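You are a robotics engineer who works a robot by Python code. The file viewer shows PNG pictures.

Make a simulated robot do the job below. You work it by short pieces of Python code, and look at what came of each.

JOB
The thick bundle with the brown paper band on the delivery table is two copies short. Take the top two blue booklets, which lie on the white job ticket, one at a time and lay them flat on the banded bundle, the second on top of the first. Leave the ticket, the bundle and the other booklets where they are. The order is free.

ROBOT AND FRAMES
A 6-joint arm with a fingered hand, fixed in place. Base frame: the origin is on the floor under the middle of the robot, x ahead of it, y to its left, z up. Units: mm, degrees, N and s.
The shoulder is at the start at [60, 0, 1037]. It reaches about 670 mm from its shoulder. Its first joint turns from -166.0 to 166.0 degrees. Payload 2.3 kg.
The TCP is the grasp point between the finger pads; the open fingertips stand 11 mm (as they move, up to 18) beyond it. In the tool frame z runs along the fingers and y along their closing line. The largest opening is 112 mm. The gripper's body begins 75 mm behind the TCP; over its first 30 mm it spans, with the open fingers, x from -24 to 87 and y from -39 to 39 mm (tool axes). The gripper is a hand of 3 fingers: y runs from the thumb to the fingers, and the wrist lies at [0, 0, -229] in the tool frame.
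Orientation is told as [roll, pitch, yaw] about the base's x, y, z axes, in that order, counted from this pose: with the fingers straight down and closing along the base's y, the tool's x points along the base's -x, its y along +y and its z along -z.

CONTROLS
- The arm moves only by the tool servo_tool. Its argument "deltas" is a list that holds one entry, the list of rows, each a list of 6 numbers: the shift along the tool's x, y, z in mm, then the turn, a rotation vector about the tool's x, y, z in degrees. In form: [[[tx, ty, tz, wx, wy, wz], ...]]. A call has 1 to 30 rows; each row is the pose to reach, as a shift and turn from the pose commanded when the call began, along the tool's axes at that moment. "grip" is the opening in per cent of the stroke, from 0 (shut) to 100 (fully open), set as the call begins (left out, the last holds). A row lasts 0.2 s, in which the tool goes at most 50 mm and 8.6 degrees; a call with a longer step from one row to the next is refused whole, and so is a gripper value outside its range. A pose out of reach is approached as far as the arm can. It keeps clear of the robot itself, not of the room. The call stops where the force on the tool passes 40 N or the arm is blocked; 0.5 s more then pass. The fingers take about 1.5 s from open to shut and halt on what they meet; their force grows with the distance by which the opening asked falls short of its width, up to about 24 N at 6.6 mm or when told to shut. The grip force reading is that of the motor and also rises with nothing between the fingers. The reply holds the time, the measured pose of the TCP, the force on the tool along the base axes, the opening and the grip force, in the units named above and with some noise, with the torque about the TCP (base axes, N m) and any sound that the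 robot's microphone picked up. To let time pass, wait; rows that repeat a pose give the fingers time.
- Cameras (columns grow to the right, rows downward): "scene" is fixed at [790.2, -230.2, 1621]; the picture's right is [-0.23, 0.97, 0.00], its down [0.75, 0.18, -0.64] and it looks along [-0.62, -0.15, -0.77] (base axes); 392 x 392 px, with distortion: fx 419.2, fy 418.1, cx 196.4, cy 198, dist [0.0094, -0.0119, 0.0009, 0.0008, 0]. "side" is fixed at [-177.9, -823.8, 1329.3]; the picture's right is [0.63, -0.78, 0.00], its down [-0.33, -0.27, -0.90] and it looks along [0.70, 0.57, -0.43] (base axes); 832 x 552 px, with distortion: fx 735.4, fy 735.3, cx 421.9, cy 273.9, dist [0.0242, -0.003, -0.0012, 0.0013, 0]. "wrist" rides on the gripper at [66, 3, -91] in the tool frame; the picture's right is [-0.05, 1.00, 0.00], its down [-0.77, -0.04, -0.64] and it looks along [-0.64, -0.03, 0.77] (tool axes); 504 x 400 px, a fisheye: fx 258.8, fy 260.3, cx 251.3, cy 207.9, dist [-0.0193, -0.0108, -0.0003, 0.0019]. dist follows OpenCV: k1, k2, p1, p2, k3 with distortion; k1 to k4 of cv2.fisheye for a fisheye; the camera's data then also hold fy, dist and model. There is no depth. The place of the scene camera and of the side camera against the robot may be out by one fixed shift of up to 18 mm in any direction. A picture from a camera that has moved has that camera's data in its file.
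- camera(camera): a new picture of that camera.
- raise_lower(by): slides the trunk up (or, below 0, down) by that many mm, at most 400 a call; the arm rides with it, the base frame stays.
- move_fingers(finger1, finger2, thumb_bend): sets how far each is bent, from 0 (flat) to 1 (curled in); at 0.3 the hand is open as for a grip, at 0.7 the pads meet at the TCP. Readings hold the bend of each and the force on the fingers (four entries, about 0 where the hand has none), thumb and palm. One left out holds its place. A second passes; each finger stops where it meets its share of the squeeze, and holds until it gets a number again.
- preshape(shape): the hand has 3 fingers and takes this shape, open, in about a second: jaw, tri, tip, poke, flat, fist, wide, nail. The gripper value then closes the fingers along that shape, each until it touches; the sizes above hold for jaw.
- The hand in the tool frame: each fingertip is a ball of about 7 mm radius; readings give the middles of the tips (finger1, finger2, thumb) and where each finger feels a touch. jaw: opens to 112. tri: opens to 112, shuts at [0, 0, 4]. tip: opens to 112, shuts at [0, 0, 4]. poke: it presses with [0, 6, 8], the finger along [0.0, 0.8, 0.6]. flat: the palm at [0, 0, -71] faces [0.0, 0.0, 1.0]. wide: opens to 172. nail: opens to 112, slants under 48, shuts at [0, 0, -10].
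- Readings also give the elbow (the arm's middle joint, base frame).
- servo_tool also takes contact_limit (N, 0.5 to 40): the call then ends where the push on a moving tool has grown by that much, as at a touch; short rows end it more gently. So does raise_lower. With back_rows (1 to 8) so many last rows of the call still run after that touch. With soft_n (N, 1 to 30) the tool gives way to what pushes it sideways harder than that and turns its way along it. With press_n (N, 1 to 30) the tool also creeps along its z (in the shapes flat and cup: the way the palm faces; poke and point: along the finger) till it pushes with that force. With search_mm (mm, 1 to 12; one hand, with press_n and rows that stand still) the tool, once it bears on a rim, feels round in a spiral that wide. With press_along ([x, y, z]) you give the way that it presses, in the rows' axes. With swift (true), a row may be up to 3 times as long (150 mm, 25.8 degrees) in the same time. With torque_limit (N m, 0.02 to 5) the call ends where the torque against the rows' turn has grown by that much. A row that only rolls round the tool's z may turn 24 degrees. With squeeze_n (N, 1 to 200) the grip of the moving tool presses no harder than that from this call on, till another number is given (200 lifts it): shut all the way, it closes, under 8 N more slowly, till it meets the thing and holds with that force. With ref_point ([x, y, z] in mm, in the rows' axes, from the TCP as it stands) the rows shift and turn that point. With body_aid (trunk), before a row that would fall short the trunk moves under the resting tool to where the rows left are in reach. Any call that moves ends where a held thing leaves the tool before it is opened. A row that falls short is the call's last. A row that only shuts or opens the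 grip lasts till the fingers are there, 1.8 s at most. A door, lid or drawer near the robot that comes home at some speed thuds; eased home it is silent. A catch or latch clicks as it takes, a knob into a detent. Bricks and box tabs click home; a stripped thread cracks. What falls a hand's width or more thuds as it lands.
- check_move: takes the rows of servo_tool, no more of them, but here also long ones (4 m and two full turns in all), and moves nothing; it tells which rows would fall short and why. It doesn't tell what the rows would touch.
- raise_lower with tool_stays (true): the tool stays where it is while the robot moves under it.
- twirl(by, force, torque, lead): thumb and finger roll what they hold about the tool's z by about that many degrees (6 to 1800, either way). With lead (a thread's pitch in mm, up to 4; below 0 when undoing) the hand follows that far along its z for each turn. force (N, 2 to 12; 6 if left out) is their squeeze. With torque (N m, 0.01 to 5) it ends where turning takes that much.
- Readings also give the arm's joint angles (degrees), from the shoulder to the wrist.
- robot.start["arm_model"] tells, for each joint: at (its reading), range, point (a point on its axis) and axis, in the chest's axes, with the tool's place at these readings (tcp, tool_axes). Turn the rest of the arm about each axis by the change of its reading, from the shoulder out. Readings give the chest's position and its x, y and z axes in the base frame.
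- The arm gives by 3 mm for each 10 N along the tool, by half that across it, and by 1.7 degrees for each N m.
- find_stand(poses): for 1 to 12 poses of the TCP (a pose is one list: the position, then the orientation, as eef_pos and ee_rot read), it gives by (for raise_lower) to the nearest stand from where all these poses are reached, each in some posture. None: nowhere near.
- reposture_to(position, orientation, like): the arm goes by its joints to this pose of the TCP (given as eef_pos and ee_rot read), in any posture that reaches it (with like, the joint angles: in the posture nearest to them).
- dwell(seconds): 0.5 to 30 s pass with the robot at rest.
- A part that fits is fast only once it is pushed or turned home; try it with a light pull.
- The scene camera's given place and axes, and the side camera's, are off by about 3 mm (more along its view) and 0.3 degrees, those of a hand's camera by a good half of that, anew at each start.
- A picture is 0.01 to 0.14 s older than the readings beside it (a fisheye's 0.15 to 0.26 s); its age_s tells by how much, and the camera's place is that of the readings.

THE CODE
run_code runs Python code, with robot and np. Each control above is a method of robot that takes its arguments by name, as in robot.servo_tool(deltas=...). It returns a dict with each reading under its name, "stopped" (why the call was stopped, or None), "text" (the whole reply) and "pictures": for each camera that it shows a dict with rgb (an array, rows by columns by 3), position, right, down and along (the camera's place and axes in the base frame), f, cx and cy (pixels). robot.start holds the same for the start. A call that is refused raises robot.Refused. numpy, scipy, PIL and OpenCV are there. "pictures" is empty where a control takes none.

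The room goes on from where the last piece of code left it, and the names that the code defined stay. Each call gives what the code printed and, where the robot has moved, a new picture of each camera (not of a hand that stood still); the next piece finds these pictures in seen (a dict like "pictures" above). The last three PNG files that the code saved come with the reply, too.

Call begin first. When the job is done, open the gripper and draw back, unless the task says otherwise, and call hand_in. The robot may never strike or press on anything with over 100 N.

Request:
begin()

```text
The code runs in /workdir/runs/start0.
t: 0.0
eef_pos: [330.4, -88.7, 1118.6]
ee_rot: [0.0, -0.1, 0.0]
wrist_force: [0.1, 0.6, 0.5]
wrist_torque: [0.01, 0.02, -0.01]
finger_gap: 111.9
grasp_force: 0.0
shape: jaw
bend: [0.3, 0.3, 0.3]
finger forces: [0.0, 0.0, 0.0, 0.1, 0.0, 0.0]
fingertips: [[10.6, 62.2, 5.0], [-10.2, 62.5, 4.3], [-0.4, -62.7, 4.0]]
joint angles: [18.4, 17.2, 0.0, 53.0, -55.2, 141.7, -163.6]
elbow: [151.0, -29.2, 1247.9]
trunk travel left (down, up): [-392.0, 198.0]
chest position: [-0.2, 1.0, 1036.9]
chest axes: [[1.0, 0.0002, 0.0006], [-0.0002, 1.0, -0.0009], [-0.0006, 0.0009, 1.0]]
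at 0 s; pictures: scene, wrist, side
```

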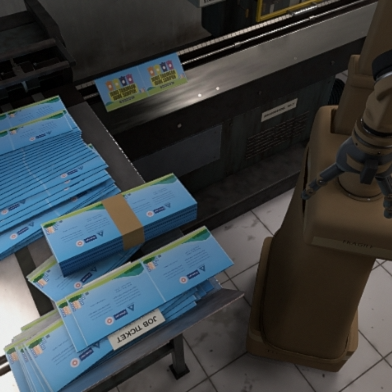

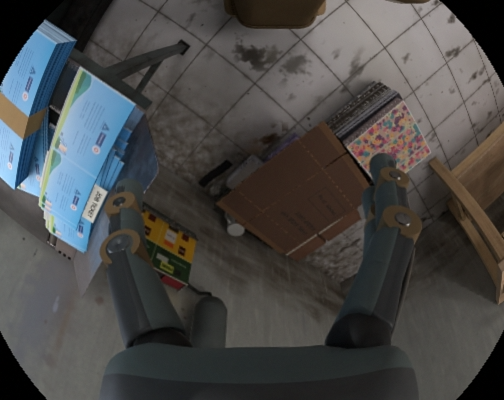

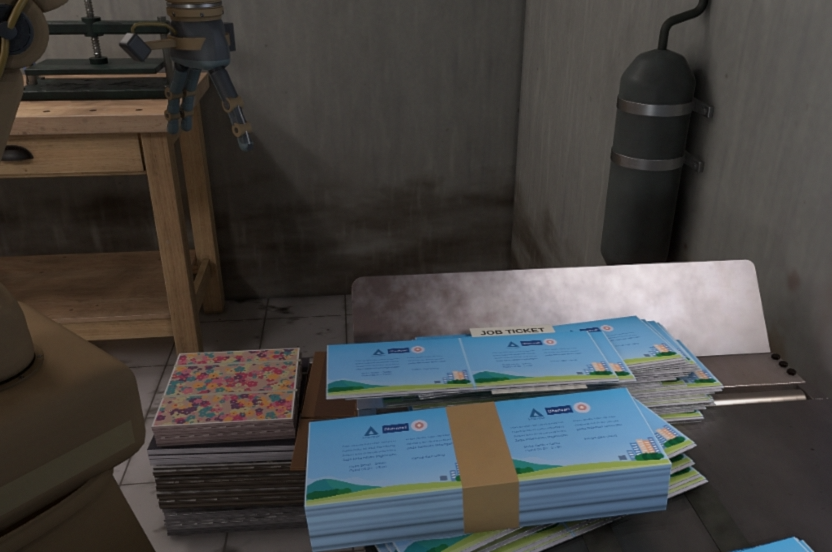

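```python
from PIL import Image
import cv2
print(robot.start.keys())
for k,v in robot.start.items():
    if k not in('pictures','text'): print(k,v)
P=robot.start['pictures']
for k,p in P.items():
    print(k,{a:b for a,b in p.items() if a!='rgb'})
def crop(p,box,s,name):
    im=Image.fromarray(p['rgb']).crop(box); im=im.resize((im.width*s,im.height*s),Image.LANCZOS); im.save(name)
crop(P['scene'],(0,150,260,392),4,'a.png')
crop(P['side'],(290,240,832,552),3,'b.png')
crop(P['wrist'],(0,0,200,300),4,'c.png')
```

```text
dict_keys(['stopped', 'text', 't', 'eef_pos', 'ee_rot', 'wrist_force', 'wrist_torque', 'finger_gap', 'grasp_force', 'shape', 'bend', 'finger forces', 'fingertips', 'joint angles', 'elbow', 'trunk travel left (down, up)', 'chest position', 'chest axes', 'pictures', 'arm_model'])
stopped None
t 0.0
eef_pos [330.4, -88.7, 1118.6]
ee_rot [0.0, -0.1, 0.0]
wrist_force [0.1, 0.6, 0.5]
wrist_torque [0.01, 0.02, -0.01]
finger_gap 111.9
grasp_force 0.0
shape jaw
bend [0.3, 0.3, 0.3]
finger forces [0.0, 0.0, 0.0, 0.1, 0.0, 0.0]
fingertips [[10.6, 62.2, 5.0], [-10.2, 62.5, 4.3], [-0.4, -62.7, 4.0]]
joint angles [18.4, 17.2, 0.0, 53.0, -55.2, 141.7, -163.6]
elbow [151.0, -29.2, 1247.9]
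trunk travel left (down, up) [-392.0, 198.0]
chest position [-0.2, 1.0, 1036.9]
chest axes [[1.0, 0.0002, 0.0006], [-0.0002, 1.0, -0.0009], [-0.0006, 0.0009, 1.0]]
arm_model {'at': [18.42, 17.17, 0.0, 53.01, -55.17, 141.71, -163.58], 'range': [[-164.0, 164.0], [-84.0, 118.0], [0.0, 0.0], [2.0, 147.0], [-164.0, 164.0], [-164.0, 164.0], [-172.0, 172.0]], 'point': [[60.5, -0.8, -141.2], [60.6, -0.9, 0.1], [79.8, -7.3, 65.6], [151.9, -31.5, 209.7], [202.6, -48.4, 260.8], [330.9, -91.1, 309.4], [330.9, -91.0, 239.4]], 'axis': [[-0.0006, 0.0009, -1.0], [0.316, 0.9487, 0.0006], [0.0, 0.0, 0.0], [0.316, 0.9487, 0.0006], [0.8927, -0.2976, 0.3383], [0.8311, 0.2447, -0.4994], [0.0005, 0.0015, -1.0]], 'slides': [False, False, False, False, False, False, False], 'tcp': [331.0, -90.8, 80.7], 'tool_axes': [[-1.0, 0.0011, -0.0005], [0.0011, 1.0, 0.0015], [0.0005, 0.0015, -1.0]]}
scene {'position': array([ 790.2, -230.2, 1621. ]), 'right': array([-0.2293,  0.9733,  0.    ]), 'down': array([ 0.7505,  0.1768, -0.6367]), 'along': array([-0.6197, -0.146 , -0.7711]), 'f': 419.2, 'cx': 196.4, 'cy': 198.0, 'fy': 418.1, 'dist': array([ 0.0094, -0.0119,  0.0009,  0.0008,  0.    ]), 'model': 'radial', 'age_s': 0.102}
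wrist {'position': array([ 263.7,  -83.5, 1209.3]), 'right': array([4.800e-02, 9.989e-01, 3.000e-04]), 'down': array([ 0.7704, -0.0372,  0.6365]), 'along': array([ 0.6358, -0.0303, -0.7713]), 'f': 258.8, 'cx': 251.3, 'cy': 207.9, 'fy': 260.3, 'dist': array([-0.0193, -0.0108, -0.0003,  0.0019]), 'model': 'fisheye', 'age_s': 0.187}
side {'position': array([-177.9, -823.8, 1329.3]), 'right': array([ 0.6283, -0.7779,  0.    ]), 'down': array([-0.3334, -0.2693, -0.9035]), 'along': array([ 0.7029,  0.5677, -0.4285]), 'f': 735.4, 'cx': 421.9, 'cy': 273.9, 'fy': 735.3, 'dist': array([ 0.0242, -0.003 , -0.0012,  0.0013,  0.    ]), 'model': 'radial', 'age_s': 0.105}
at 0 s; pictures: a.png, b.png, c.png
```

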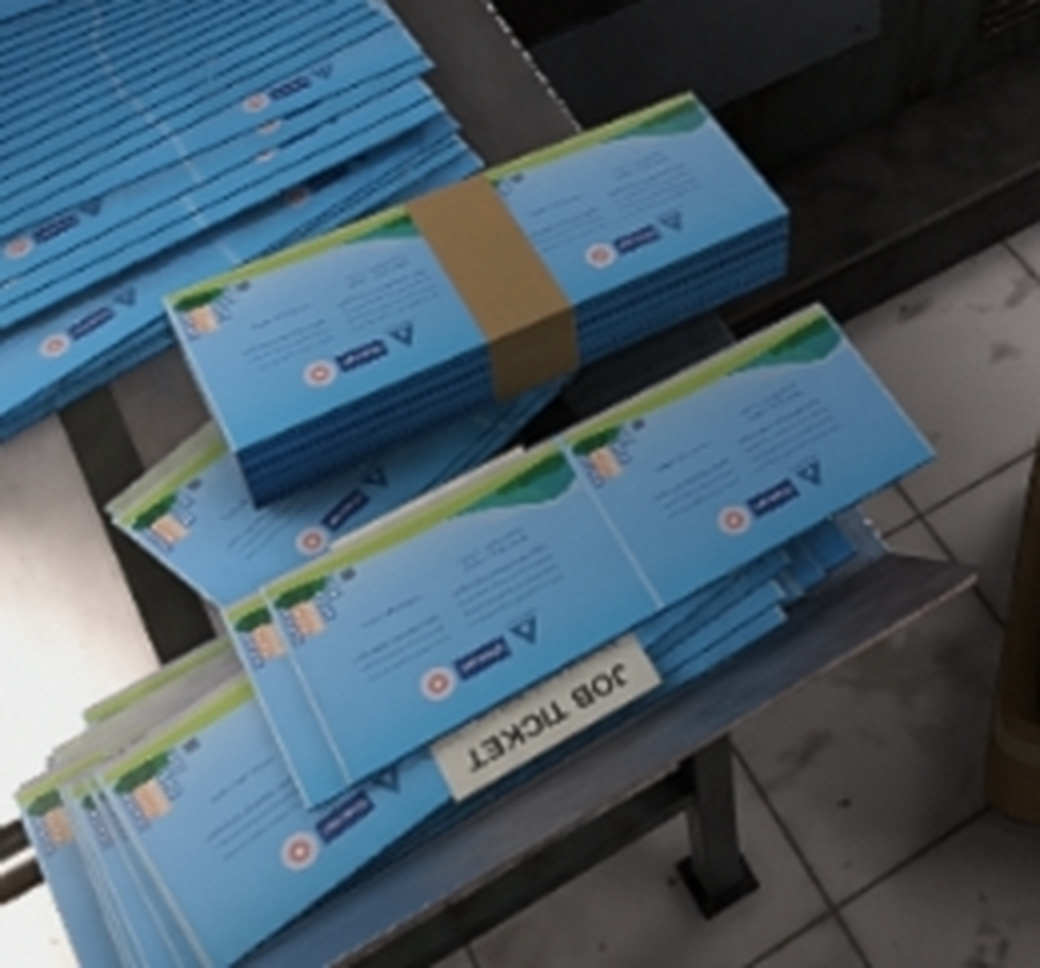

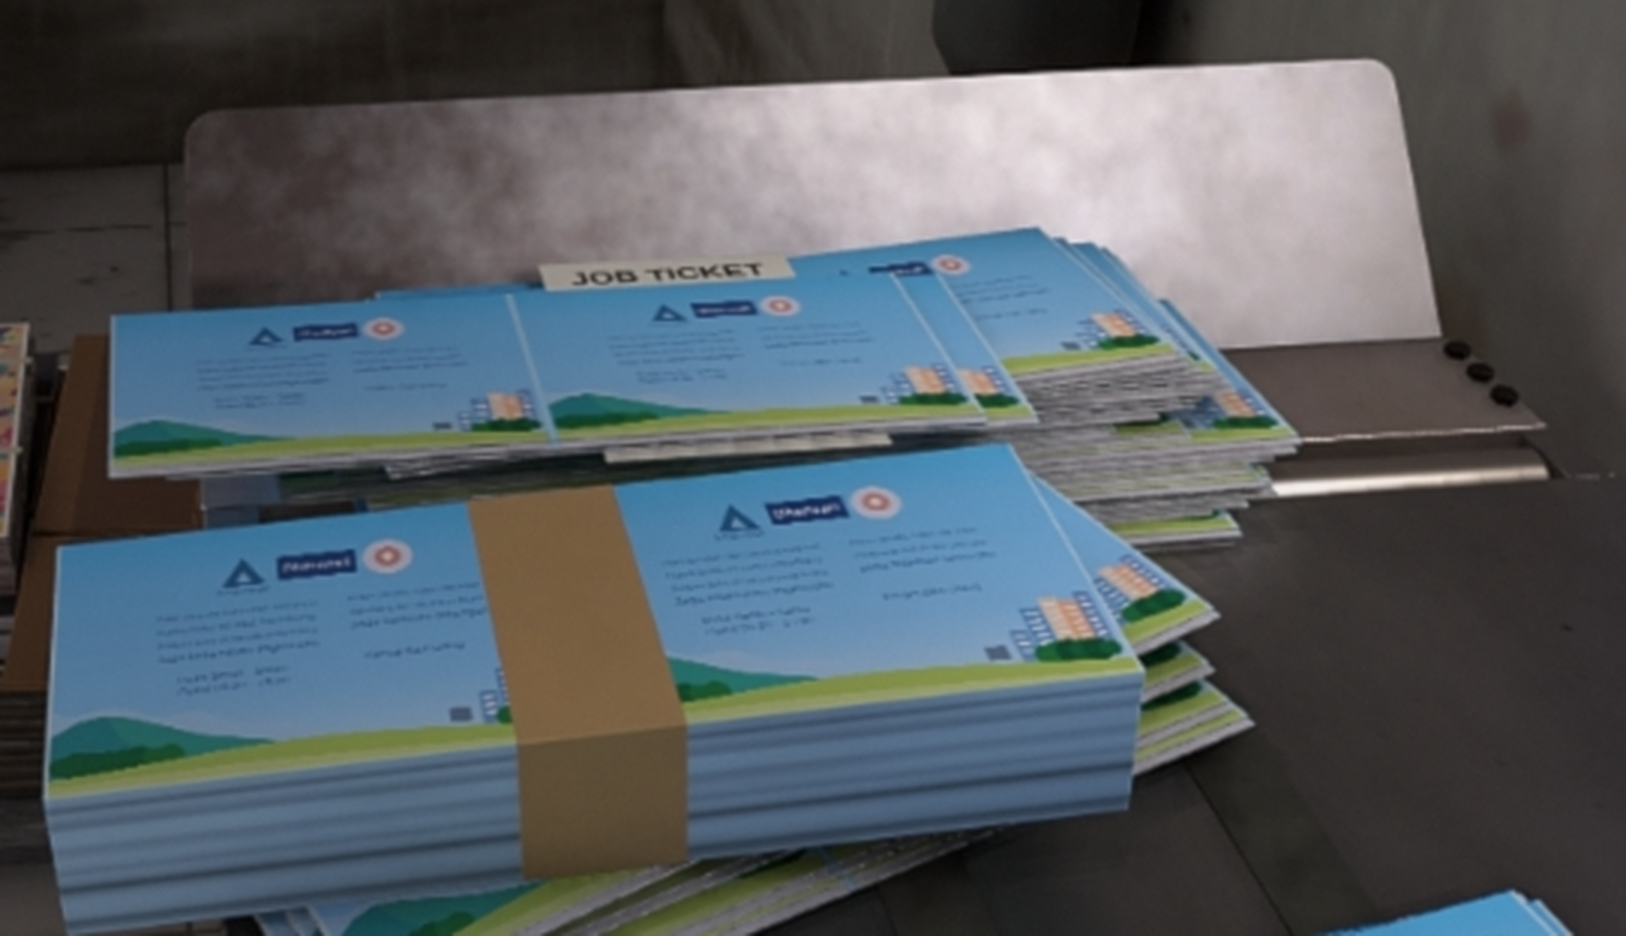

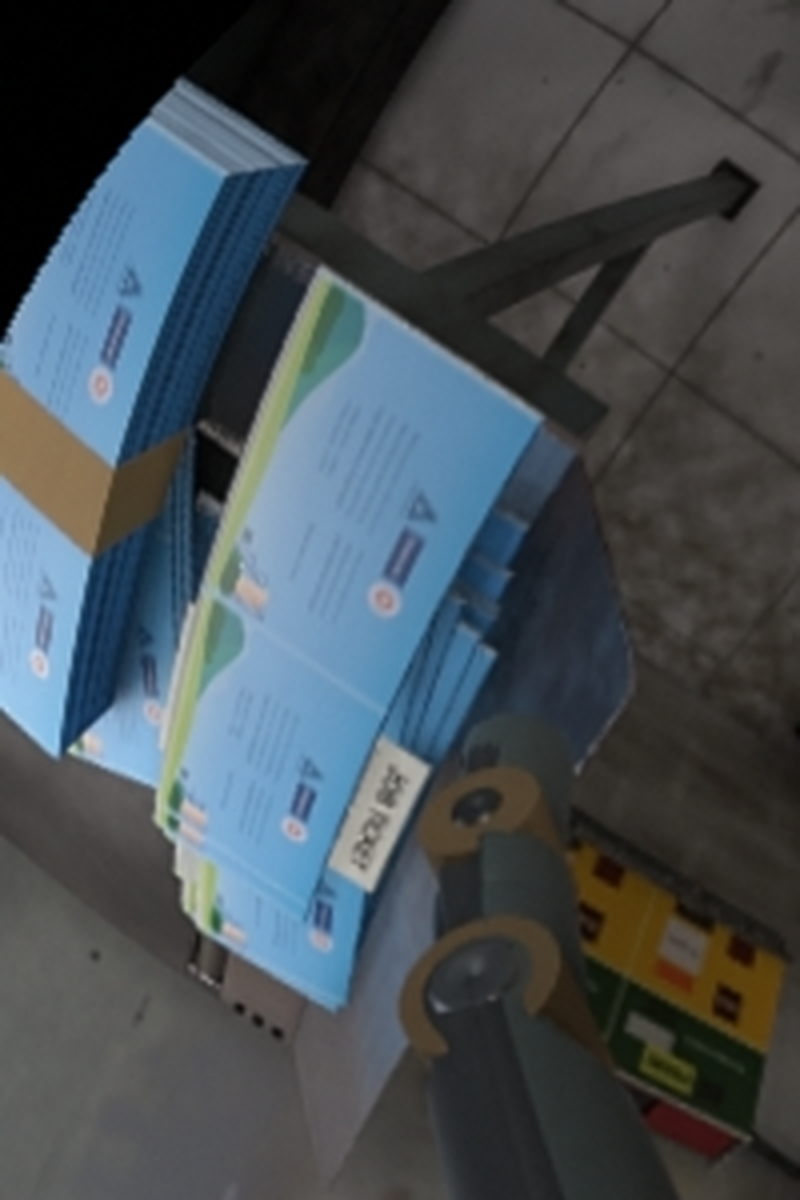

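```python
from scipy.spatial.transform import Rotation as Rot
np.set_printoptions(precision=1,suppress=True)
def Kof(p): return np.array([[p['f'],0,p['cx']],[0,p.get('fy',p['f']),p['cy']],[0,0,1.]])
def ray(p,uv):
    pt=np.array([[uv]],float)
    if p['model']=='fisheye': n=cv2.fisheye.undistortPoints(pt,Kof(p),np.array(p['dist'],float))[0,0]
    else: n=cv2.undistortPoints(pt,Kof(p),np.array(p['dist'],float))[0,0]
    d=n[0]*p['right']+n[1]*p['down']+p['along']
    return np.array(p['position'],float),d/np.linalg.norm(d)
def proj(p,X):
    X=np.atleast_2d(np.array(X,float))-p['position']
    c=np.stack([X@p['right'],X@p['down'],X@p['along']],1)
    if p['model']=='fisheye':
        r=np.hypot(c[:,0],c[:,1]); th=np.arctan2(r,c[:,2]); k=p['dist']
        td=th*(1+k[0]*th**2+k[1]*th**4+k[2]*th**6+k[3]*th**8)
        return np.stack([p['cx']+p['f']*td*c[:,0]/r,p['cy']+p['fy']*td*c[:,1]/r],1)
    return cv2.projectPoints(c,np.zeros(3),np.zeros(3),Kof(p),np.array(p['dist'],float))[0][:,0]
def tri(obs):
    A=np.zeros((3,3));b=np.zeros(3);rs=[ray(p,uv) for p,uv in obs]
    for o,d in rs:
        M=np.eye(3)-np.outer(d,d);A+=M;b+=M@o
    X=np.linalg.solve(A,b)
    return X,np.array([np.linalg.norm(np.cross(X-o,d)) for o,d in rs])
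def onz(p,uv,z):
    o,d=ray(p,uv);return o+d*(z-o[2])/d[2]
sc=lambda u,v:(P['scene'],(u/4-.5,150+v/4-.5))
sd=lambda u,v:(P['side'],(290+u/3-.5,240+v/3-.5))
wr=lambda u,v:(P['wrist'],(u/4-.5,v/4-.5))
pts={'A':[sc(820,303),sd(110,472),wr(322,267)],'B':[sc(935,455),sd(112,316),wr(542,418)],
'C':[sc(263,588),sd(985,418),wr(162,820)],'D':[sc(350,785),sd(895,275),wr(312,905)],
'C2':[sc(222,606),sd(1035,416)],'D2':[sc(307,808),sd(935,274)],
'bA':[sc(692,93),sd(45,797)],'bB':[sc(788,210),sd(58,548),wr(225,175)],'bC':[sc(165,298),sd(1142,670)],'bD':[sc(238,452),sd(1010,444),wr(60,757)],
'bBlow':[sc(787,272),wr(305,162)],
't1':[sc(662,683),sd(540,266),wr(431,766)],'t2':[sc(456,802),sd(787,255),wr(372,892)],
'plate':[sc(975,575),sd(195,115),wr(632,680)],
'p1':[sc(787,617),sd(376,293),wr(496,651)]}
for k,o in pts.items():
    print(k,*tri(o), '|',tri(o[:2])[0] )
```

```text
A [ 264.5 -334.2  874.6] [3.  1.1 3.2] | [ 263.5 -336.3  876.7]
B [ 343.4 -255.3  872.9] [3.9 0.3 3.9] | [ 341.7 -258.2  874.8]
C [ 496.1 -558.5  878.2] [5.2 5.  7.5] | [ 490.  -561.2  876.4]
D [ 571.6 -481.9  872.5] [3.6 1.5 4. ] | [ 568.9 -484.   873.8]
C2 [ 503.  -575.5  876.7] [0.2 0.2] | [ 503.  -575.5  876.7]
D2 [ 582.  -497.3  873.4] [0.9 0.9] | [ 582.  -497.3  873.4]
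bA [ 133.8 -443.8  883.4] [0.1 0.1] | [ 133.8 -443.8  883.4]
bB [ 212.9 -364.4  885.7] [2.6 0.7 2.7] | [ 212.1 -366.1  887.6]
bC [ 357.7 -670.1  902.7] [0.1 0.1] | [ 357.7 -670.1  902.7]
bD [ 438.8 -590.4  904.6] [1.9 1.1 1.9] | [ 437.4 -591.2  905.6]
bBlow [ 215.1 -364.9  830.1] [2.4 2.4] | [ 215.1 -364.9  830.1]
t1 [ 491.2 -359.8  868.5] [2.9 0.9 3.1] | [ 489.3 -361.8  869.7]
t2 [ 566.2 -434.7  868.2] [3.1 1.5 3.4] | [ 563.8 -436.6  868.8]
plate [ 428.5 -223.5  920.2] [4.7 0.9 4.4] | [ 426.9 -226.8  922.1]
p1 [ 441.8 -310.6  859.6] [3.7 0.9 4. ] | [ 439.8 -313.3  861.3]
at 0 s; pictures: none, as the robot has not moved
```

```python
R0=np.diag([-1.,1,-1])
def Rof(e): return Rot.from_euler('xyz',e,degrees=True).as_matrix()@R0
def eul(R): return Rot.from_matrix(R@R0.T).as_euler('xyz',degrees=True)
U=np.array([1,-1,0])/2**.5; V=np.array([1,1,0])/2**.5; Z=np.array([0,0,1.])
def W(u,v,z): return u*U+v*V+z*Z
def uvz(X): X=np.array(X);return np.array([X@U,X@V,X[2]])
last=robot.start
def show(r):
    print('t',r['t'],'uvz',uvz(r['eef_pos']),'rot',r['ee_rot'],'F',r['wrist_force'],'T',r['wrist_torque'],'gap',r['finger_gap'],'gf',r['grasp_force'],'stop',r['stopped'])
r=robot.servo_tool(deltas=[[[0]*6]*3],grip=0);last=r
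print(r['text'])
s0=P['side'];s1=robot.camera(camera='side')['pictures']['side']
a=Image.fromarray(s0['rgb']).crop((100,0,300,170)).resize((800,680),Image.LANCZOS)
b=Image.fromarray(s1['rgb']).crop((100,0,300,170)).resize((800,680),Image.LANCZOS)
im=Image.new('RGB',(1600,680));im.paste(a,(0,0));im.paste(b,(800,0));im=im.point(lambda x:255*(x/255)**.6);im.save('a.png')
```

```text
t: 6.0
eef_pos: [329.8, -89.6, 1117.9]
ee_rot: [-0.1, -0.1, 0.0]
wrist_force: [-0.4, -0.5, 0.5]
mean force: [0.03, -0.06, 0.07]
wrist_torque: [0.0, 0.01, 0.01]
finger_gap: 0.0
grasp_force: 23.6
shape: jaw
bend: [0.74, 0.74, 0.9]
finger forces: [0.1, 0.0, 0.1, 0.0, 0.1, 0.1]
fingertips: [[10.7, -2.4, 3.5], [-10.2, -2.3, 3.0], [-0.3, 4.6, -0.7]]
joint angles: [18.5, 17.4, 0.0, 52.6, -55.5, 142.0, -164.0]
elbow: [152.2, -33.5, 1247.9]
joints allow a turn about the tool's z of: [330.0, -10.0]
trunk travel left (down, up): [-392.0, 198.0]
chest position: [-0.1, 1.0, 1036.9]
chest axes: [[1.0, 0.0, 0.0005], [0.0, 1.0, -0.0008], [-0.0005, 0.0008, 1.0]]
at 6 s; pictures: scene, wrist, side, a.png
```

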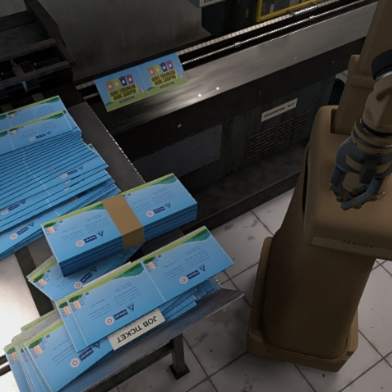

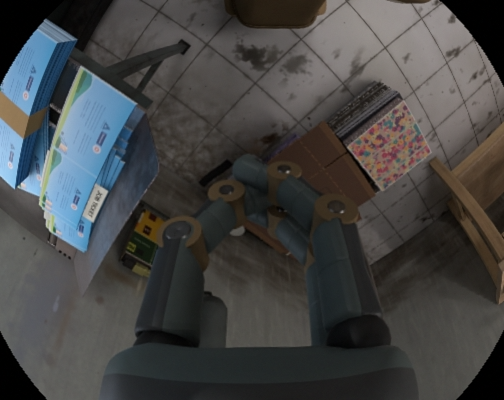

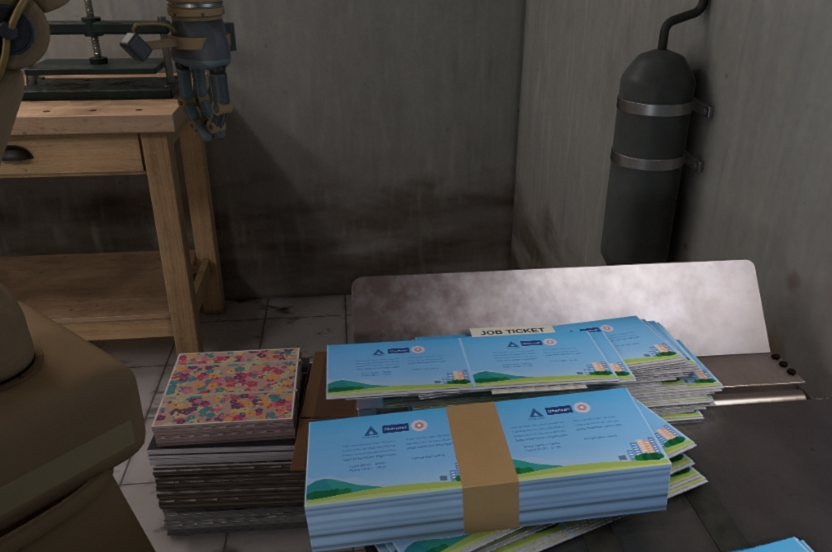

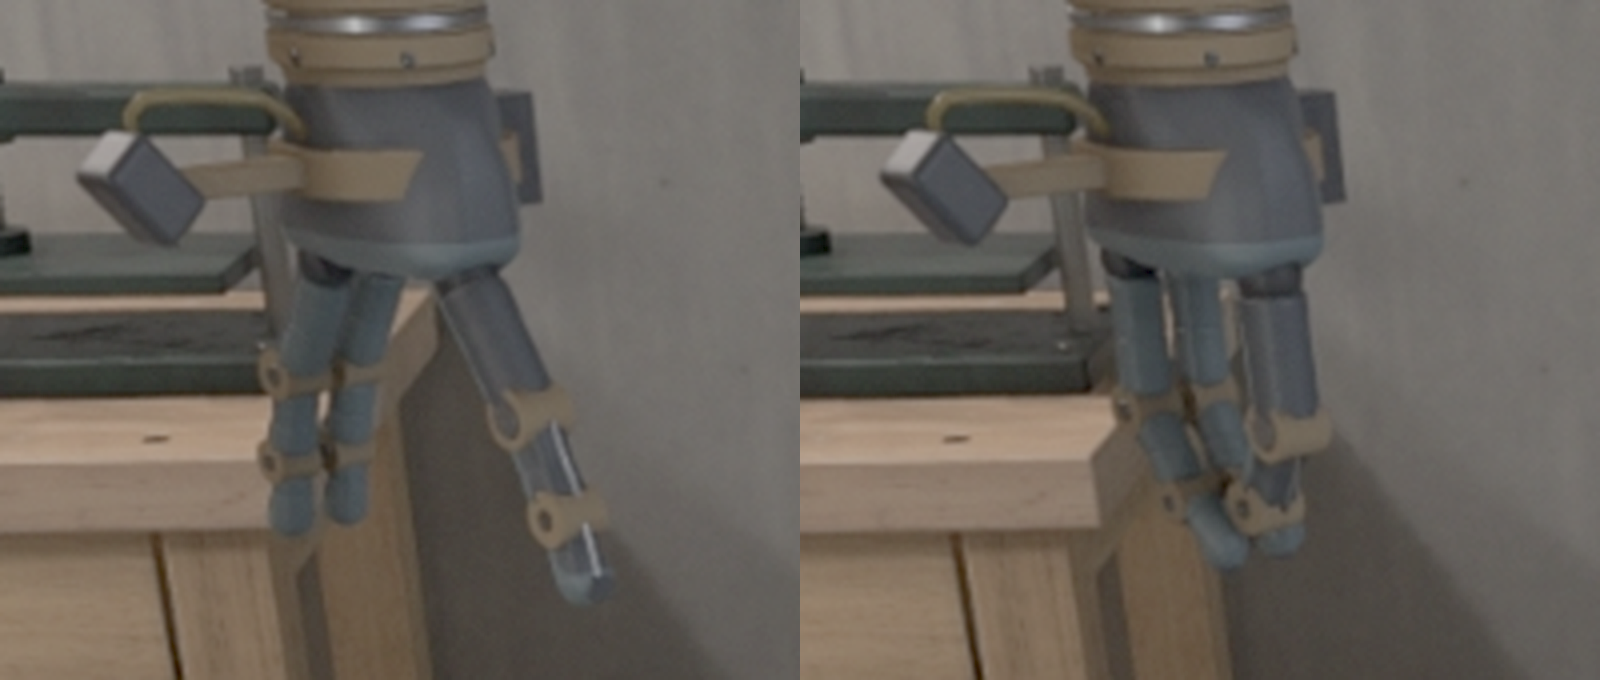

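```python
def Rh(az,pitch=0,up=1):
    # fingers point along azimuth az (deg, base), pitched down by pitch; up=1: two fingers on top
    a=np.radians(az);p=np.radians(pitch)
    z=np.array([np.cos(a)*np.cos(p),np.sin(a)*np.cos(p),-np.sin(p)])
    y=up*np.array([np.cos(a)*np.sin(p),np.sin(a)*np.sin(p),np.cos(p)])
    return np.stack([np.cross(y,z),y,z],1)
import warnings;warnings.simplefilter('ignore')
def pose(X,R): return [float(a) for a in list(X)+list(eul(R))]
for az in (-45,-60,-75,-90,-110,-135):
  for up in (1,-1):
    out=[]
    for ps in ([W(432,6,873),W(390,6,873)],[W(400,-163,888),W(400,-163,950)],[W(432,6,873),W(390,6,873),W(400,-163,888),W(400,-163,950),W(400,6,950)]):
        r=robot.find_stand(poses=[pose(X,Rh(az,0,up)) for X in ps])
        out.append(r['text'])
    print(az,up,out)
```

```text
-45 1 ['by: -300.0', 'by: 0.0', 'by: -300.0']
-45 -1 ['by: -300.0', 'by: 0.0', 'by: -300.0']
-60 1 ['by: -300.0', 'by: 0.0', 'by: -300.0']
-60 -1 ['by: -300.0', 'by: 0.0', 'by: -300.0']
-75 1 ['by: 0.0', 'by: 0.0', 'by: 0.0']
-75 -1 ['by: 0.0', 'by: 0.0', 'by: 0.0']
-90 1 ['by: 0.0', 'by: 0.0', 'by: 0.0']
-90 -1 ['by: 0.0', 'by: 0.0', 'by: 0.0']
-110 1 ['by: -100.0', 'by: 0.0', 'by: -100.0']
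-110 -1 ['by: -100.0', 'by: 0.0', 'by: -100.0']
-135 1 ['by: None', 'by: -100.0', 'by: None']
-135 -1 ['by: None', 'by: -100.0', 'by: None']
at 10 s; pictures: scene, wrist, side
```

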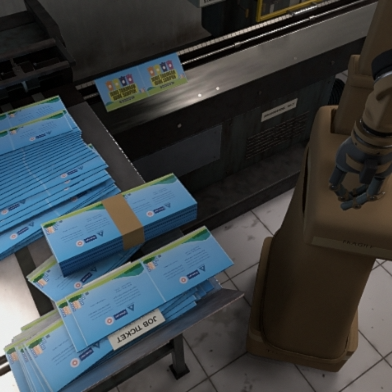

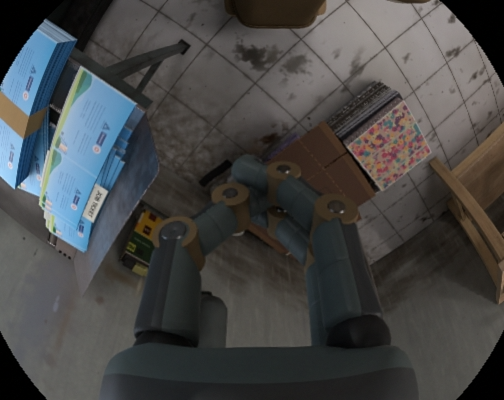

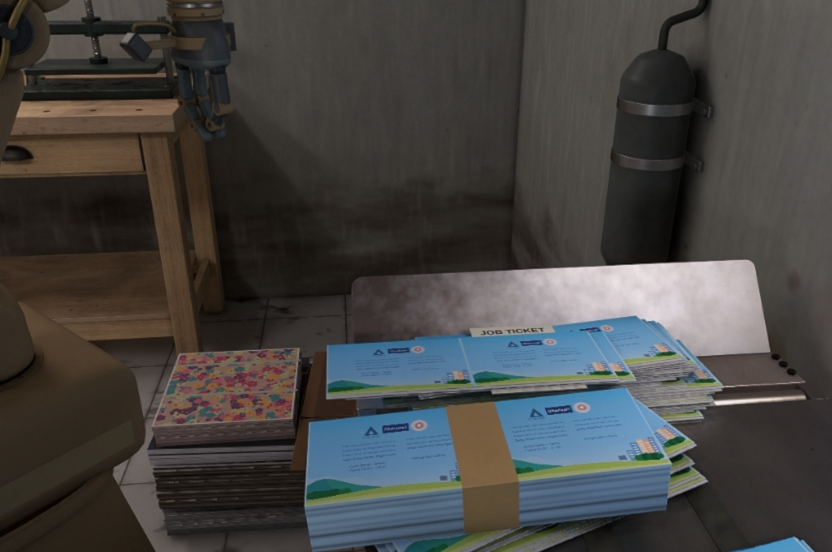

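```python
def cur(): return np.array(last['eef_pos']),Rof(last['ee_rot'])
def rows_to(X,R,step=25,astep=6,frm=None):
    X0,Ra=frm if frm else cur()
    d=Ra.T@(np.array(X)-X0); w=Rot.from_matrix(Ra.T@R).as_rotvec(degrees=True)
    n=int(max(1,np.ceil(np.linalg.norm(d)/step),np.ceil(np.linalg.norm(w)/astep)))
    n=min(n,30)
    return [[float(a) for a in np.r_[d,w]*(i+1)/n] for i in range(n)]
def goto(X,R,step=25,astep=6,check=True,**kw):
    global last
    rows=rows_to(X,R,step,astep)
    if check:
        c=robot.check_move(deltas=[rows]);print('check:',c['text'])
    r=robot.servo_tool(deltas=[rows],**kw);last=r;show(r);return r
def chk(X,R):
    c=robot.check_move(deltas=[rows_to(X,R)]);print('check:',c['text']);return c
def cam(n): return robot.camera(camera=n)['pictures'][n]
r=robot.servo_tool(deltas=[[[0]*6]*3],grip=100);last=r
chk(W(440,6,1000),Rof([0,0,-45]))
```

```text
check: every row is in reach
fingertips at the last pose, as now bent (base frame): [[353.0, -256.0, 994.0], [367.0, -270.0, 994.0], [271.0, -352.0, 995.0]]
at 13 s; pictures: scene, wrist, side
```

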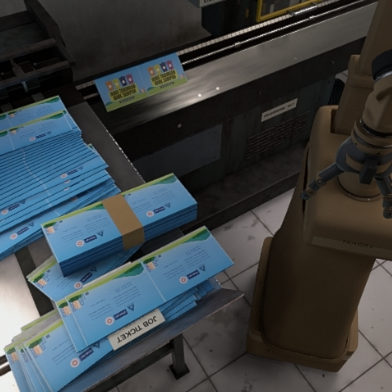

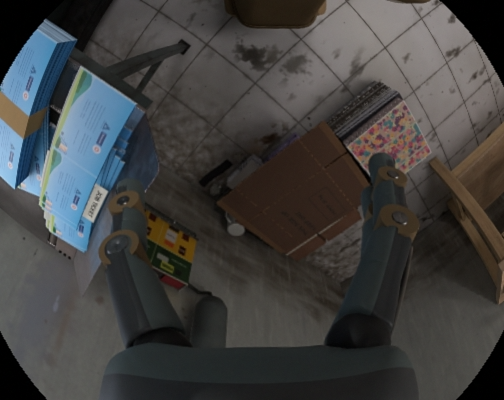

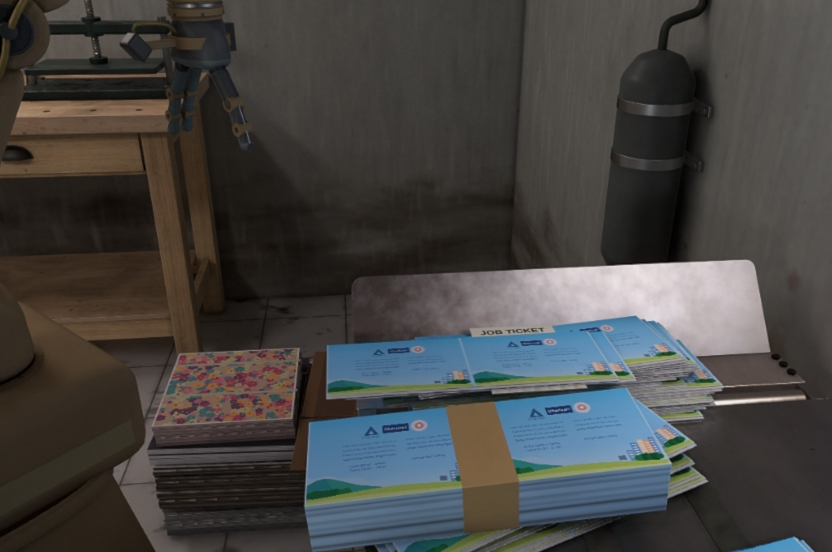

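```python
r=goto(W(440,6,1000),Rof([0,0,-45]),check=False);print(r['joint angles'])
robot.dwell(seconds=.5)
w1=cam('wrist');sd1=cam('side');sc1=cam('scene')
crop(w1,(0,0,504,400),3,'a.png')
```

```text
t 16.0 uvz [440.3   5.  998.8] rot [0.1, 0.2, -44.9] F [-0.4, 0.0, -0.1] T [0.0, -0.01, 0.01] gap 111.7 gf 0.0 stop None
[50.3, 55.3, 0.0, 19.2, -49.5, 133.9, -144.8]
at 16 s; pictures: scene, wrist, side, a.png
```

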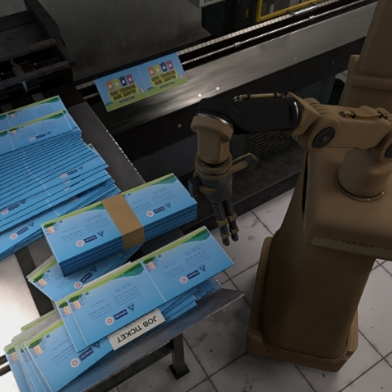

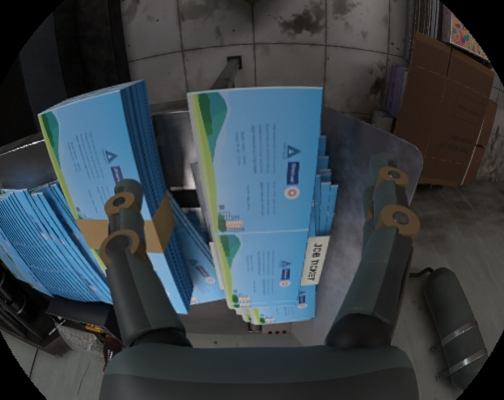

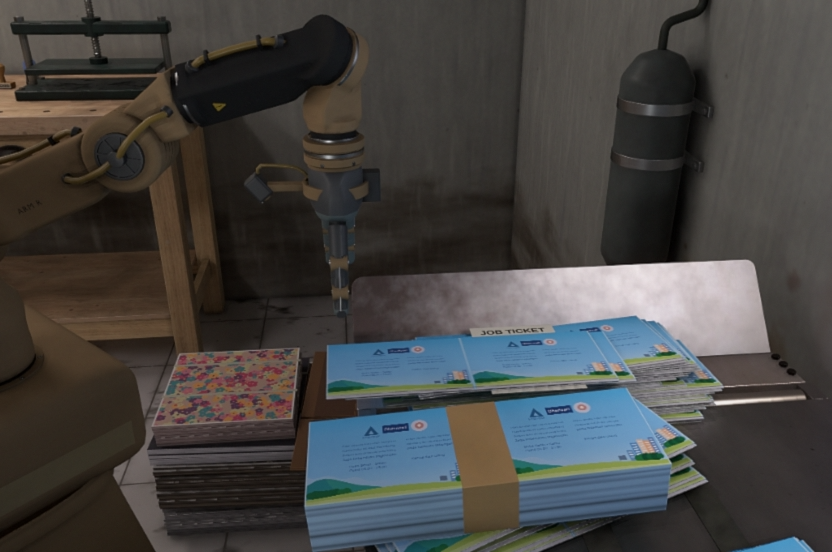

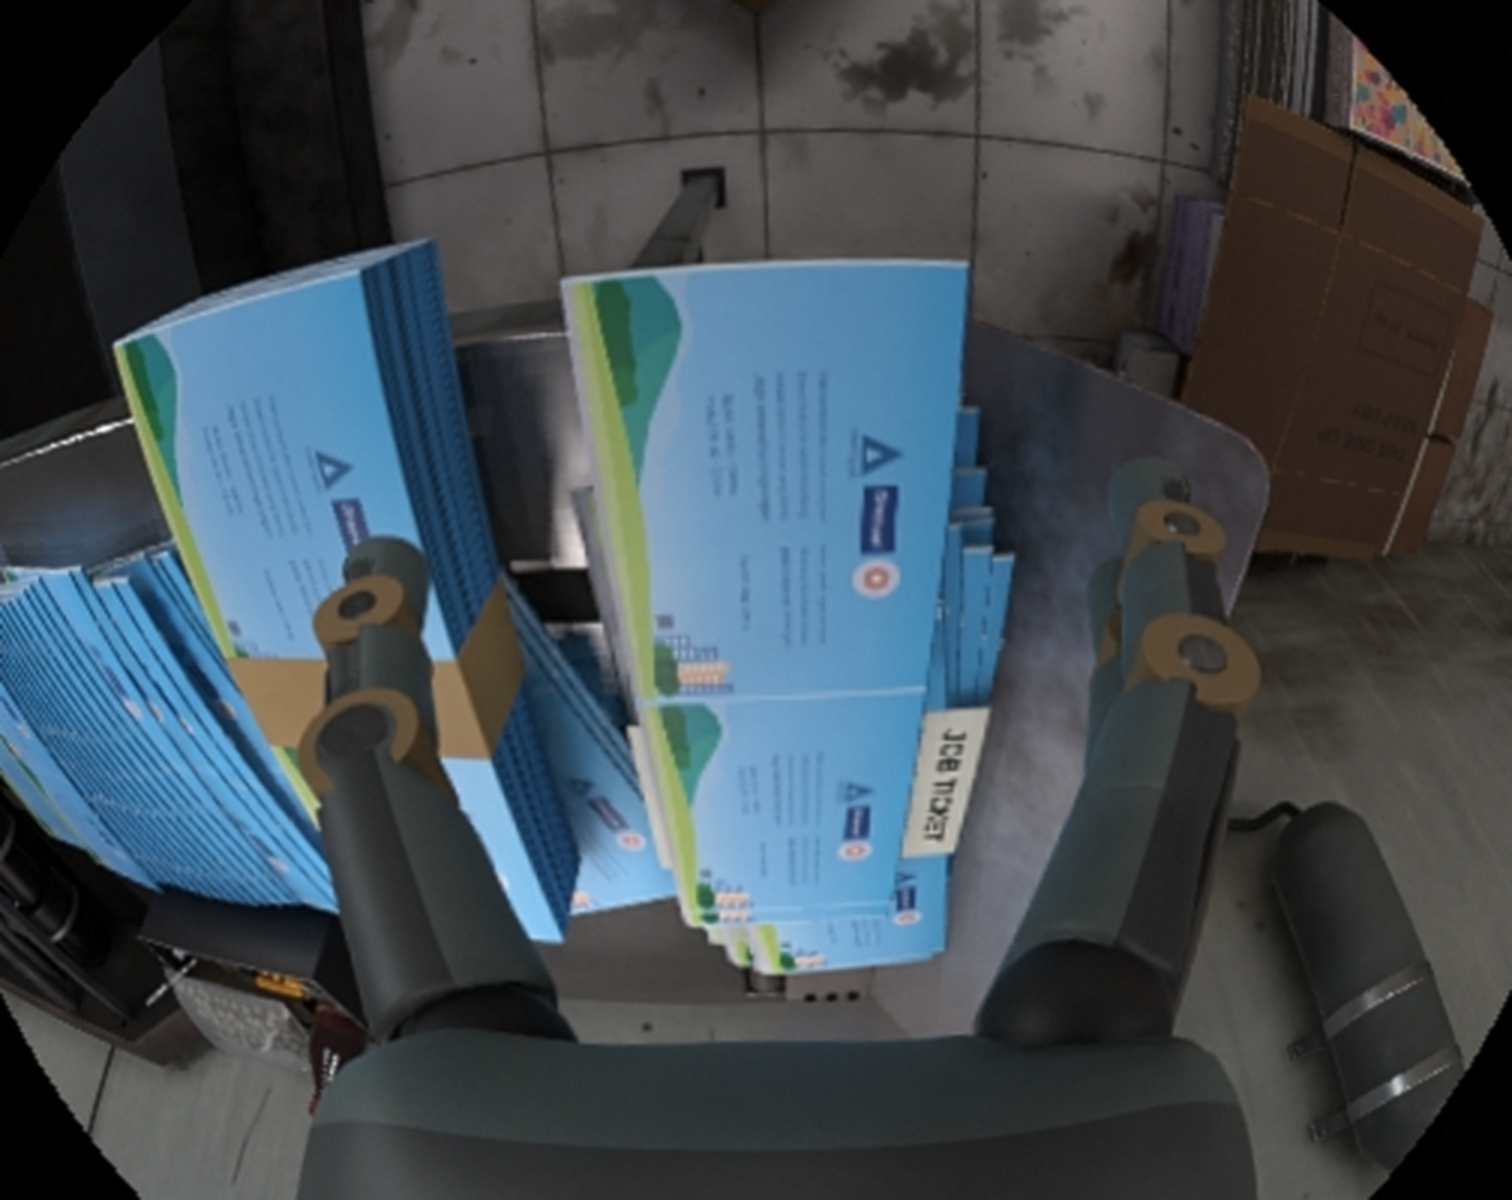

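```python
w=lambda u,v:(w1,(u/3-.5,v/3-.5))
for k,o in {'A':[w(570,281),wr(325,270)],'B':[w(967,264),wr(542,418)],'bB':[w(358,273),wr(225,175)],'bBlow':[w(434,240),wr(305,162)],'bD':[w(562,940),wr(60,757)],'p1':[w(1014,554),wr(496,651)],'p0':[w(978,408),wr(528,522)],'t1':[w(991,709),wr(431,766)],'t2':[w(950,855),wr(372,892)],
  'A+':[w(570,281),sd(110,472),sc(820,303)],'B+':[w(967,264),sd(112,316),sc(935,455)],'bA':[w(117,345),sd(45,797),sc(692,93)],'plate':[w(1255,445),sd(195,115),sc(975,575)]}.items():
    X,e=tri(o);print(k,uvz(X),e)
AM=robot.start['arm_model']
JI=[0,1,3,4,5,6]
def fk(q):
    R=np.eye(3);t=np.zeros(3);pts=[]
    for i in JI:
        a=np.array(AM['axis'][i]);a=a/np.linalg.norm(a);p=np.array(AM['point'][i])
        pts.append(R@p+t)
        Ri=Rot.from_rotvec(a*np.radians(q[i]-AM['at'][i])).as_matrix()
        t=t+R@(p-Ri@p);R=R@Ri
    return R@np.array(AM['tcp'])+t,R@np.array(AM['tool_axes']).T,pts
print(fk(last['joint angles'])[0]+last['chest position'],last['eef_pos'])
from scipy.optimize import least_squares
lo=np.array([AM['range'][i][0] for i in JI]);hi=np.array([AM['range'][i][1] for i in JI])
def ik(X,R,cz,q0):
    def f(x):
        q=np.zeros(7);q[JI]=x;p,Rq,_=fk(q)
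        return np.r_[p+[0,1,cz]-X,200*Rot.from_matrix(Rq@R.T).as_rotvec()]
    s=least_squares(f,np.clip(np.array(q0,float)[JI],lo+.01,hi-.01),bounds=(lo,hi),max_nfev=60)
    q=np.zeros(7);q[JI]=s.x;return q,np.linalg.norm(s.fun)
def ikall(X,R,cz,n=25):
    out=[];rg=np.random.default_rng(0)
    for i in range(n):
        q0=np.zeros(7);q0[JI]=rg.uniform(lo,hi)
        q,e=ik(X,R,cz,q0)
        if e<1 and not any(np.abs(q-o).max()<3 for o in out): out.append(q)
    return out
for az in (-45,-75,-90):
  for cz in (737,850,1037,1150):
    for q in ikall(W(432,6,873),Rh(az,0,1),cz,14):
        p=fk(q)[2];print(az,cz,q,'elbow',uvz(p[2]+[0,1,cz]),'wrist',p[4]+[0,1,cz])
```

```text
A [424.9 -47.5 867.9] [0. 0.]
B [422.2  66.5 873. ] [0.9 0.9]
bB [ 408.7 -108.1  881. ] [0.6 0.6]
bBlow [ 411.6 -106.4  825.1] [0.2 0.2]
bD [ 720.7 -103.3  910.3] [2.4 2.4]
p1 [530.4  96.9 861.6] [1.5 1.5]
p0 [477.5  79.8 849. ] [2. 2.]
t1 [599.1  96.2 872.5] [2. 2.]
t2 [710.9  95.7 868.8] [2.7 2.7]
A+ [423.9 -48.7 875.6] [3.1 0.8 2.9]
B+ [423.7  62.5 875. ] [4.1 1.8 3.3]
bA [ 407.9 -219.   882.9] [1.  0.5 0.7]
plate [459.7 143.3 920.7] [5.  1.5 4.4]
[ 316.3 -309.1  998. ] [314.9, -307.8, 998.8]
-45 737 [  58.1  -14.3    0.   138.1  146.4   41.8 -172. ] elbow [ 16.1  49.1 966.1] wrist [ 147.6 -139.8  873.4]
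-45 737 [ 57.9 -14.3   0.  138.2 -11.5 -41.9  29.2] elbow [ 16.2  49.  966.1] wrist [ 148.  -139.5  873. ]
-45 1037 [  57.9   72.5    0.   132.6   49.6 -152.3   57.8] elbow [ 264.2   -7.9 1077.1] wrist [ 148.  -139.5  873. ]
-45 1037 [ 57.9  72.5   0.  132.6 102.  152.3 110.2] elbow [ 264.2   -7.9 1077. ] wrist [ 148.  -139.5  873. ]
-45 1150 [  57.9  100.4    0.   102.6   45.6 -147.3   54.2] elbow [ 256.7   -6.2 1079.2] wrist [ 148.  -139.5  873. ]
-45 1150 [ 57.9 100.4   0.  102.5 106.5 147.3 115. ] elbow [ 256.7   -6.2 1079.2] wrist [ 148.  -139.5  873. ]
-75 737 [  22.9   -3.8    0.   128.1 -133.    69.9  111.5] elbow [ 56.6  48.3 967.3] wrist [250.5 -80.3 873. ]
-75 737 [ 22.9  -3.8   0.  128.1  85.6 -69.9 -29.9] elbow [ 56.6  48.3 967.3] wrist [250.6 -80.3 873.1]
-75 850 [ 22.9  18.2   0.  140.   81.4 -91.7   9.7] elbow [ 135.4   80.3 1058. ] wrist [250.6 -80.3 873. ]
-75 850 [  22.9   18.2    0.   140.  -153.1   91.7  135.2] elbow [ 135.4   80.3 1058. ] wrist [250.5 -80.3 873. ]
-75 1037 [  22.9   70.4    0.   122.8   94.6 -121.5   52.3] elbow [ 251.8  127.5 1085.5] wrist [250.6 -80.3 873. ]
-75 1150 [  23.    98.7    0.    93.5   93.9 -120.5   50.8] elbow [ 248.1  126.  1085.9] wrist [250.6 -80.3 873. ]
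-90 737 [  16.2    8.6    0.   113.1 -125.7   91.    95.8] elbow [ 99.   73.6 958.7] wrist [309.7 -72.5 873. ]
-90 737 [ 16.2   8.6   0.  113.1 108.3 -91.  -30.2] elbow [ 99.   73.6 958.7] wrist [309.8 -72.5 873.1]
-90 850 [  16.2   26.4    0.   123.8 -134.4   98.6  121.1] elbow [ 155.6  104.7 1041.6] wrist [309.7 -72.5 873. ]
-90 850 [ 16.2  26.4   0.  123.8 106.  -98.6   1.4] elbow [ 155.6  104.7 1041.6] wrist [309.8 -72.5 873. ]
-90 1037 [  16.2   70.8    0.   108.1  108.9 -109.1   34.2] elbow [ 240.9  151.5 1083.7] wrist [309.8 -72.5 873. ]
-90 1037 [  16.3   70.8    0.   108.1 -141.4  109.1  143.9] elbow [ 240.9  151.4 1083.7] wrist [309.7 -72.5 873. ]
-90 1150 [  16.3   99.5    0.    78.1 -141.1  108.6  142.8] elbow [ 236.3  148.9 1082.8] wrist [309.7 -72.5 873. ]
-90 1150 [  16.3   99.5    0.    78.1  108.6 -108.6   32.5] elbow [ 236.3  149.  1082.8] wrist [309.8 -72.5 873. ]
at 16 s; pictures: none, as the robot has not moved
```

```python
for cz in (700,725,750):
    q=[57.9,-14.3,0,138.2,-11.5,-41.9,29.2]
    for (u,v,z,p) in [(390,6,873,0),(435,6,873,0),(435,6,930,-15),(400,-80,940,-15),(400,-163,940,-15),(398,-163,888,-15),(398,-163,888,0),(360,-163,888,0),(410,-163,888,0),(480,6,873,0)]:
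        q,e=ik(W(u,v,z),Rh(-45,p,1),cz,q);print(cz,(u,v,z,p),q,round(e,1))
print(tri([(P['wrist'],(390,135)),(P['side'],(228,387))]))
r=goto([330,-100,1118],Rof([0,0,-45]))
```

```text
700 (390, 6, 873, 0) [ 62.3 -29.2   0.  138.4 -35.8 -29.8  48. ] 0.0
700 (435, 6, 873, 0) [ 57.7 -17.2   0.  130.  -22.5 -30.1  35.2] 0.0
700 (435, 6, 930, -15) [ 57.2 -15.    0.  128.8  -5.9 -47.3  29.5] 0.0
700 (400, -80, 940, -15) [ 87.1 -13.5   0.  124.8 -34.7 -64.4  67.2] 0.0
700 (400, -163, 940, -15) [101.5   2.2   0.  108.5 -39.8 -78.   80.7] 0.0
700 (398, -163, 888, -15) [101.9   6.3   0.  118.3 -32.1 -87.2  71.5] 0.0
700 (398, -163, 888, 0) [103.5   0.5   0.  108.5 -59.  -71.   87.6] 0.0
700 (360, -163, 888, 0) [111.8  -3.8   0.  113.3 -58.8 -80.7  91.9] 0.0
700 (410, -163, 888, 0) [101.1   2.1   0.  106.6 -59.  -68.3  86.5] 0.0
700 (480, 6, 873, 0) [ 55.   -6.    0.  119.7 -16.1 -29.7  29.2] 0.0
725 (390, 6, 873, 0) [ 62.3 -27.2   0.  144.2 -25.  -36.8  39.7] 0.0
725 (435, 6, 873, 0) [ 57.7 -15.    0.  135.2 -14.3 -37.9  30.4] 0.0
725 (435, 6, 930, -15) [ 57.2 -12.7   0.  133.9  -1.1 -55.7  28.9] 0.0
725 (400, -80, 940, -15) [ 87.1 -11.6   0.  130.  -29.3 -70.   62.4] 0.0
725 (400, -163, 940, -15) [101.5   3.9   0.  113.5 -35.9 -82.1  75.9] 0.0
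725 (398, -163, 888, -15) [101.9   9.5   0.  121.8 -28.8 -91.9  67.6] 0.0
725 (398, -163, 888, 0) [103.5   2.    0.  113.6 -54.8 -72.9  80.8] 0.0
725 (360, -163, 888, 0) [111.8  -2.2   0.  118.4 -55.6 -82.1  85.3] 0.0
725 (410, -163, 888, 0) [101.1   3.6   0.  111.7 -54.5 -70.3  79.6] 0.0
725 (480, 6, 873, 0) [ 55.   -3.8   0.  124.5  -9.5 -37.4  25.9] 0.0
750 (390, 6, 873, 0) [ 62.9 -24.    0.  147.  -21.1 -42.1  37.3] 6.5
750 (435, 6, 873, 0) [ 57.7 -11.7   0.  139.9  -7.9 -46.5  27.7] 0.0
750 (435, 6, 930, -15) [ 57.1  -9.4   0.  138.5   3.3 -64.7  29.1] 0.0
750 (400, -80, 940, -15) [ 87.1  -8.8   0.  134.7 -24.3 -76.3  58.3] 0.0
750 (400, -163, 940, -15) [101.5   6.3   0.  117.7 -32.3 -86.5  71.6] 0.0
750 (398, -163, 888, -15) [101.9  13.3   0.  124.6 -25.6 -96.9  64.1] 0.0
750 (398, -163, 888, 0) [103.5   4.3   0.  118.1 -50.7 -75.2  74.4] 0.0
750 (360, -163, 888, 0) [111.8   0.2   0.  123.  -52.5 -83.9  78.7] 0.0
750 (410, -163, 888, 0) [101.1   5.8   0.  116.2 -50.1 -72.8  73.2] 0.0
750 (480, 6, 873, 0) [ 55.   -0.9   0.  128.8  -4.2 -45.4  24.4] 0.0
(array([636.7, 428.6, 363.3]), array([14.9, 14.9]))
check: every row is in reach
fingertips at the last pose, as now bent (base frame): [[369.0, -47.0, 1113.0], [383.0, -62.0, 1113.0], [286.0, -144.0, 1115.0]]
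t 18.9 uvz [ 303.   164.  1117.9] rot [0.0, 0.1, -44.9] F [-0.8, 0.0, 0.7] T [0.0, 0.02, 0.02] gap 111.7 gf 0.1 stop None
at 19 s; pictures: scene, wrist, side
```

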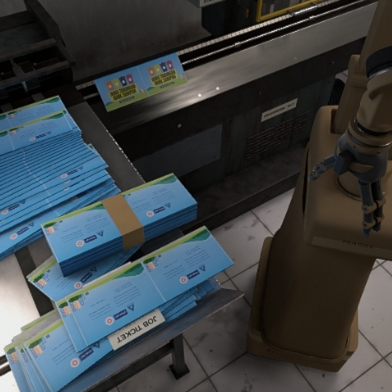

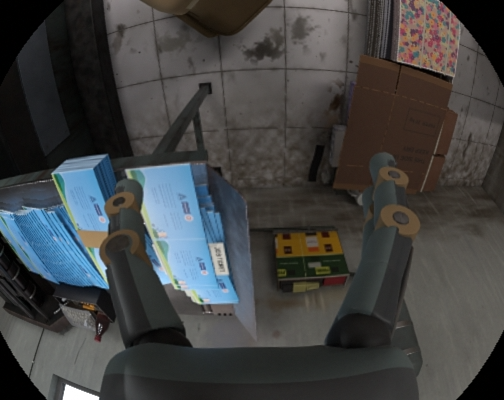

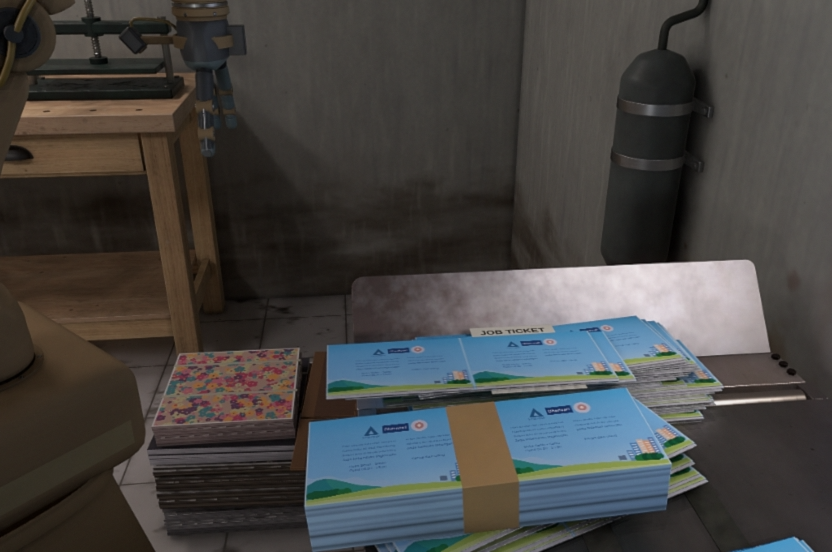

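```python
RH=Rh(-45,0,1);print(eul(RH))
q,e=ik(W(400,6,1200),RH,1037,[57.9,-14.3,0,138.2,-11.5,-41.9,29.2]);print(q,e)
try:
    r=robot.reposture_to(position=[float(a) for a in W(400,6,1200)],orientation=[float(a) for a in eul(RH)],like=[float(a) for a in q]);last=r;print(r['text'])
except robot.Refused as ex: print('refused',ex)
```

```text
[  90.    0. -135.]
[ 61.  -25.8   0.  139.  -27.6 -32.5  40.9] 3.209933939297546e-13
t: 22.3
eef_pos: [285.9, -279.1, 1200.3]
ee_rot: [90.2, -0.2, -135.1]
wrist_force: [-0.9, 0.5, -0.4]
wrist_torque: [-0.01, -0.02, -0.03]
finger_gap: 111.7
grasp_force: 0.0
shape: jaw
bend: [0.3, 0.3, 0.3]
finger forces: [0.0, 0.0, 0.0, 0.0, 0.0, 0.0]
fingertips: [[10.0, 63.1, 4.7], [-9.3, 63.1, 5.3], [-0.5, -63.9, 2.4]]
joint angles: [60.6, -25.3, 0.0, 138.9, -26.2, -32.6, 39.5]
elbow: [25.1, 59.3, 1256.1]
trunk travel left (down, up): [-392.0, 198.0]
chest position: [-0.9, 0.9, 1035.0]
chest axes: [[1.0, 0.0, 0.0011], [0.0, 1.0, -0.0009], [-0.0011, 0.0009, 1.0]]
at 22 s; pictures: scene, wrist, side
```

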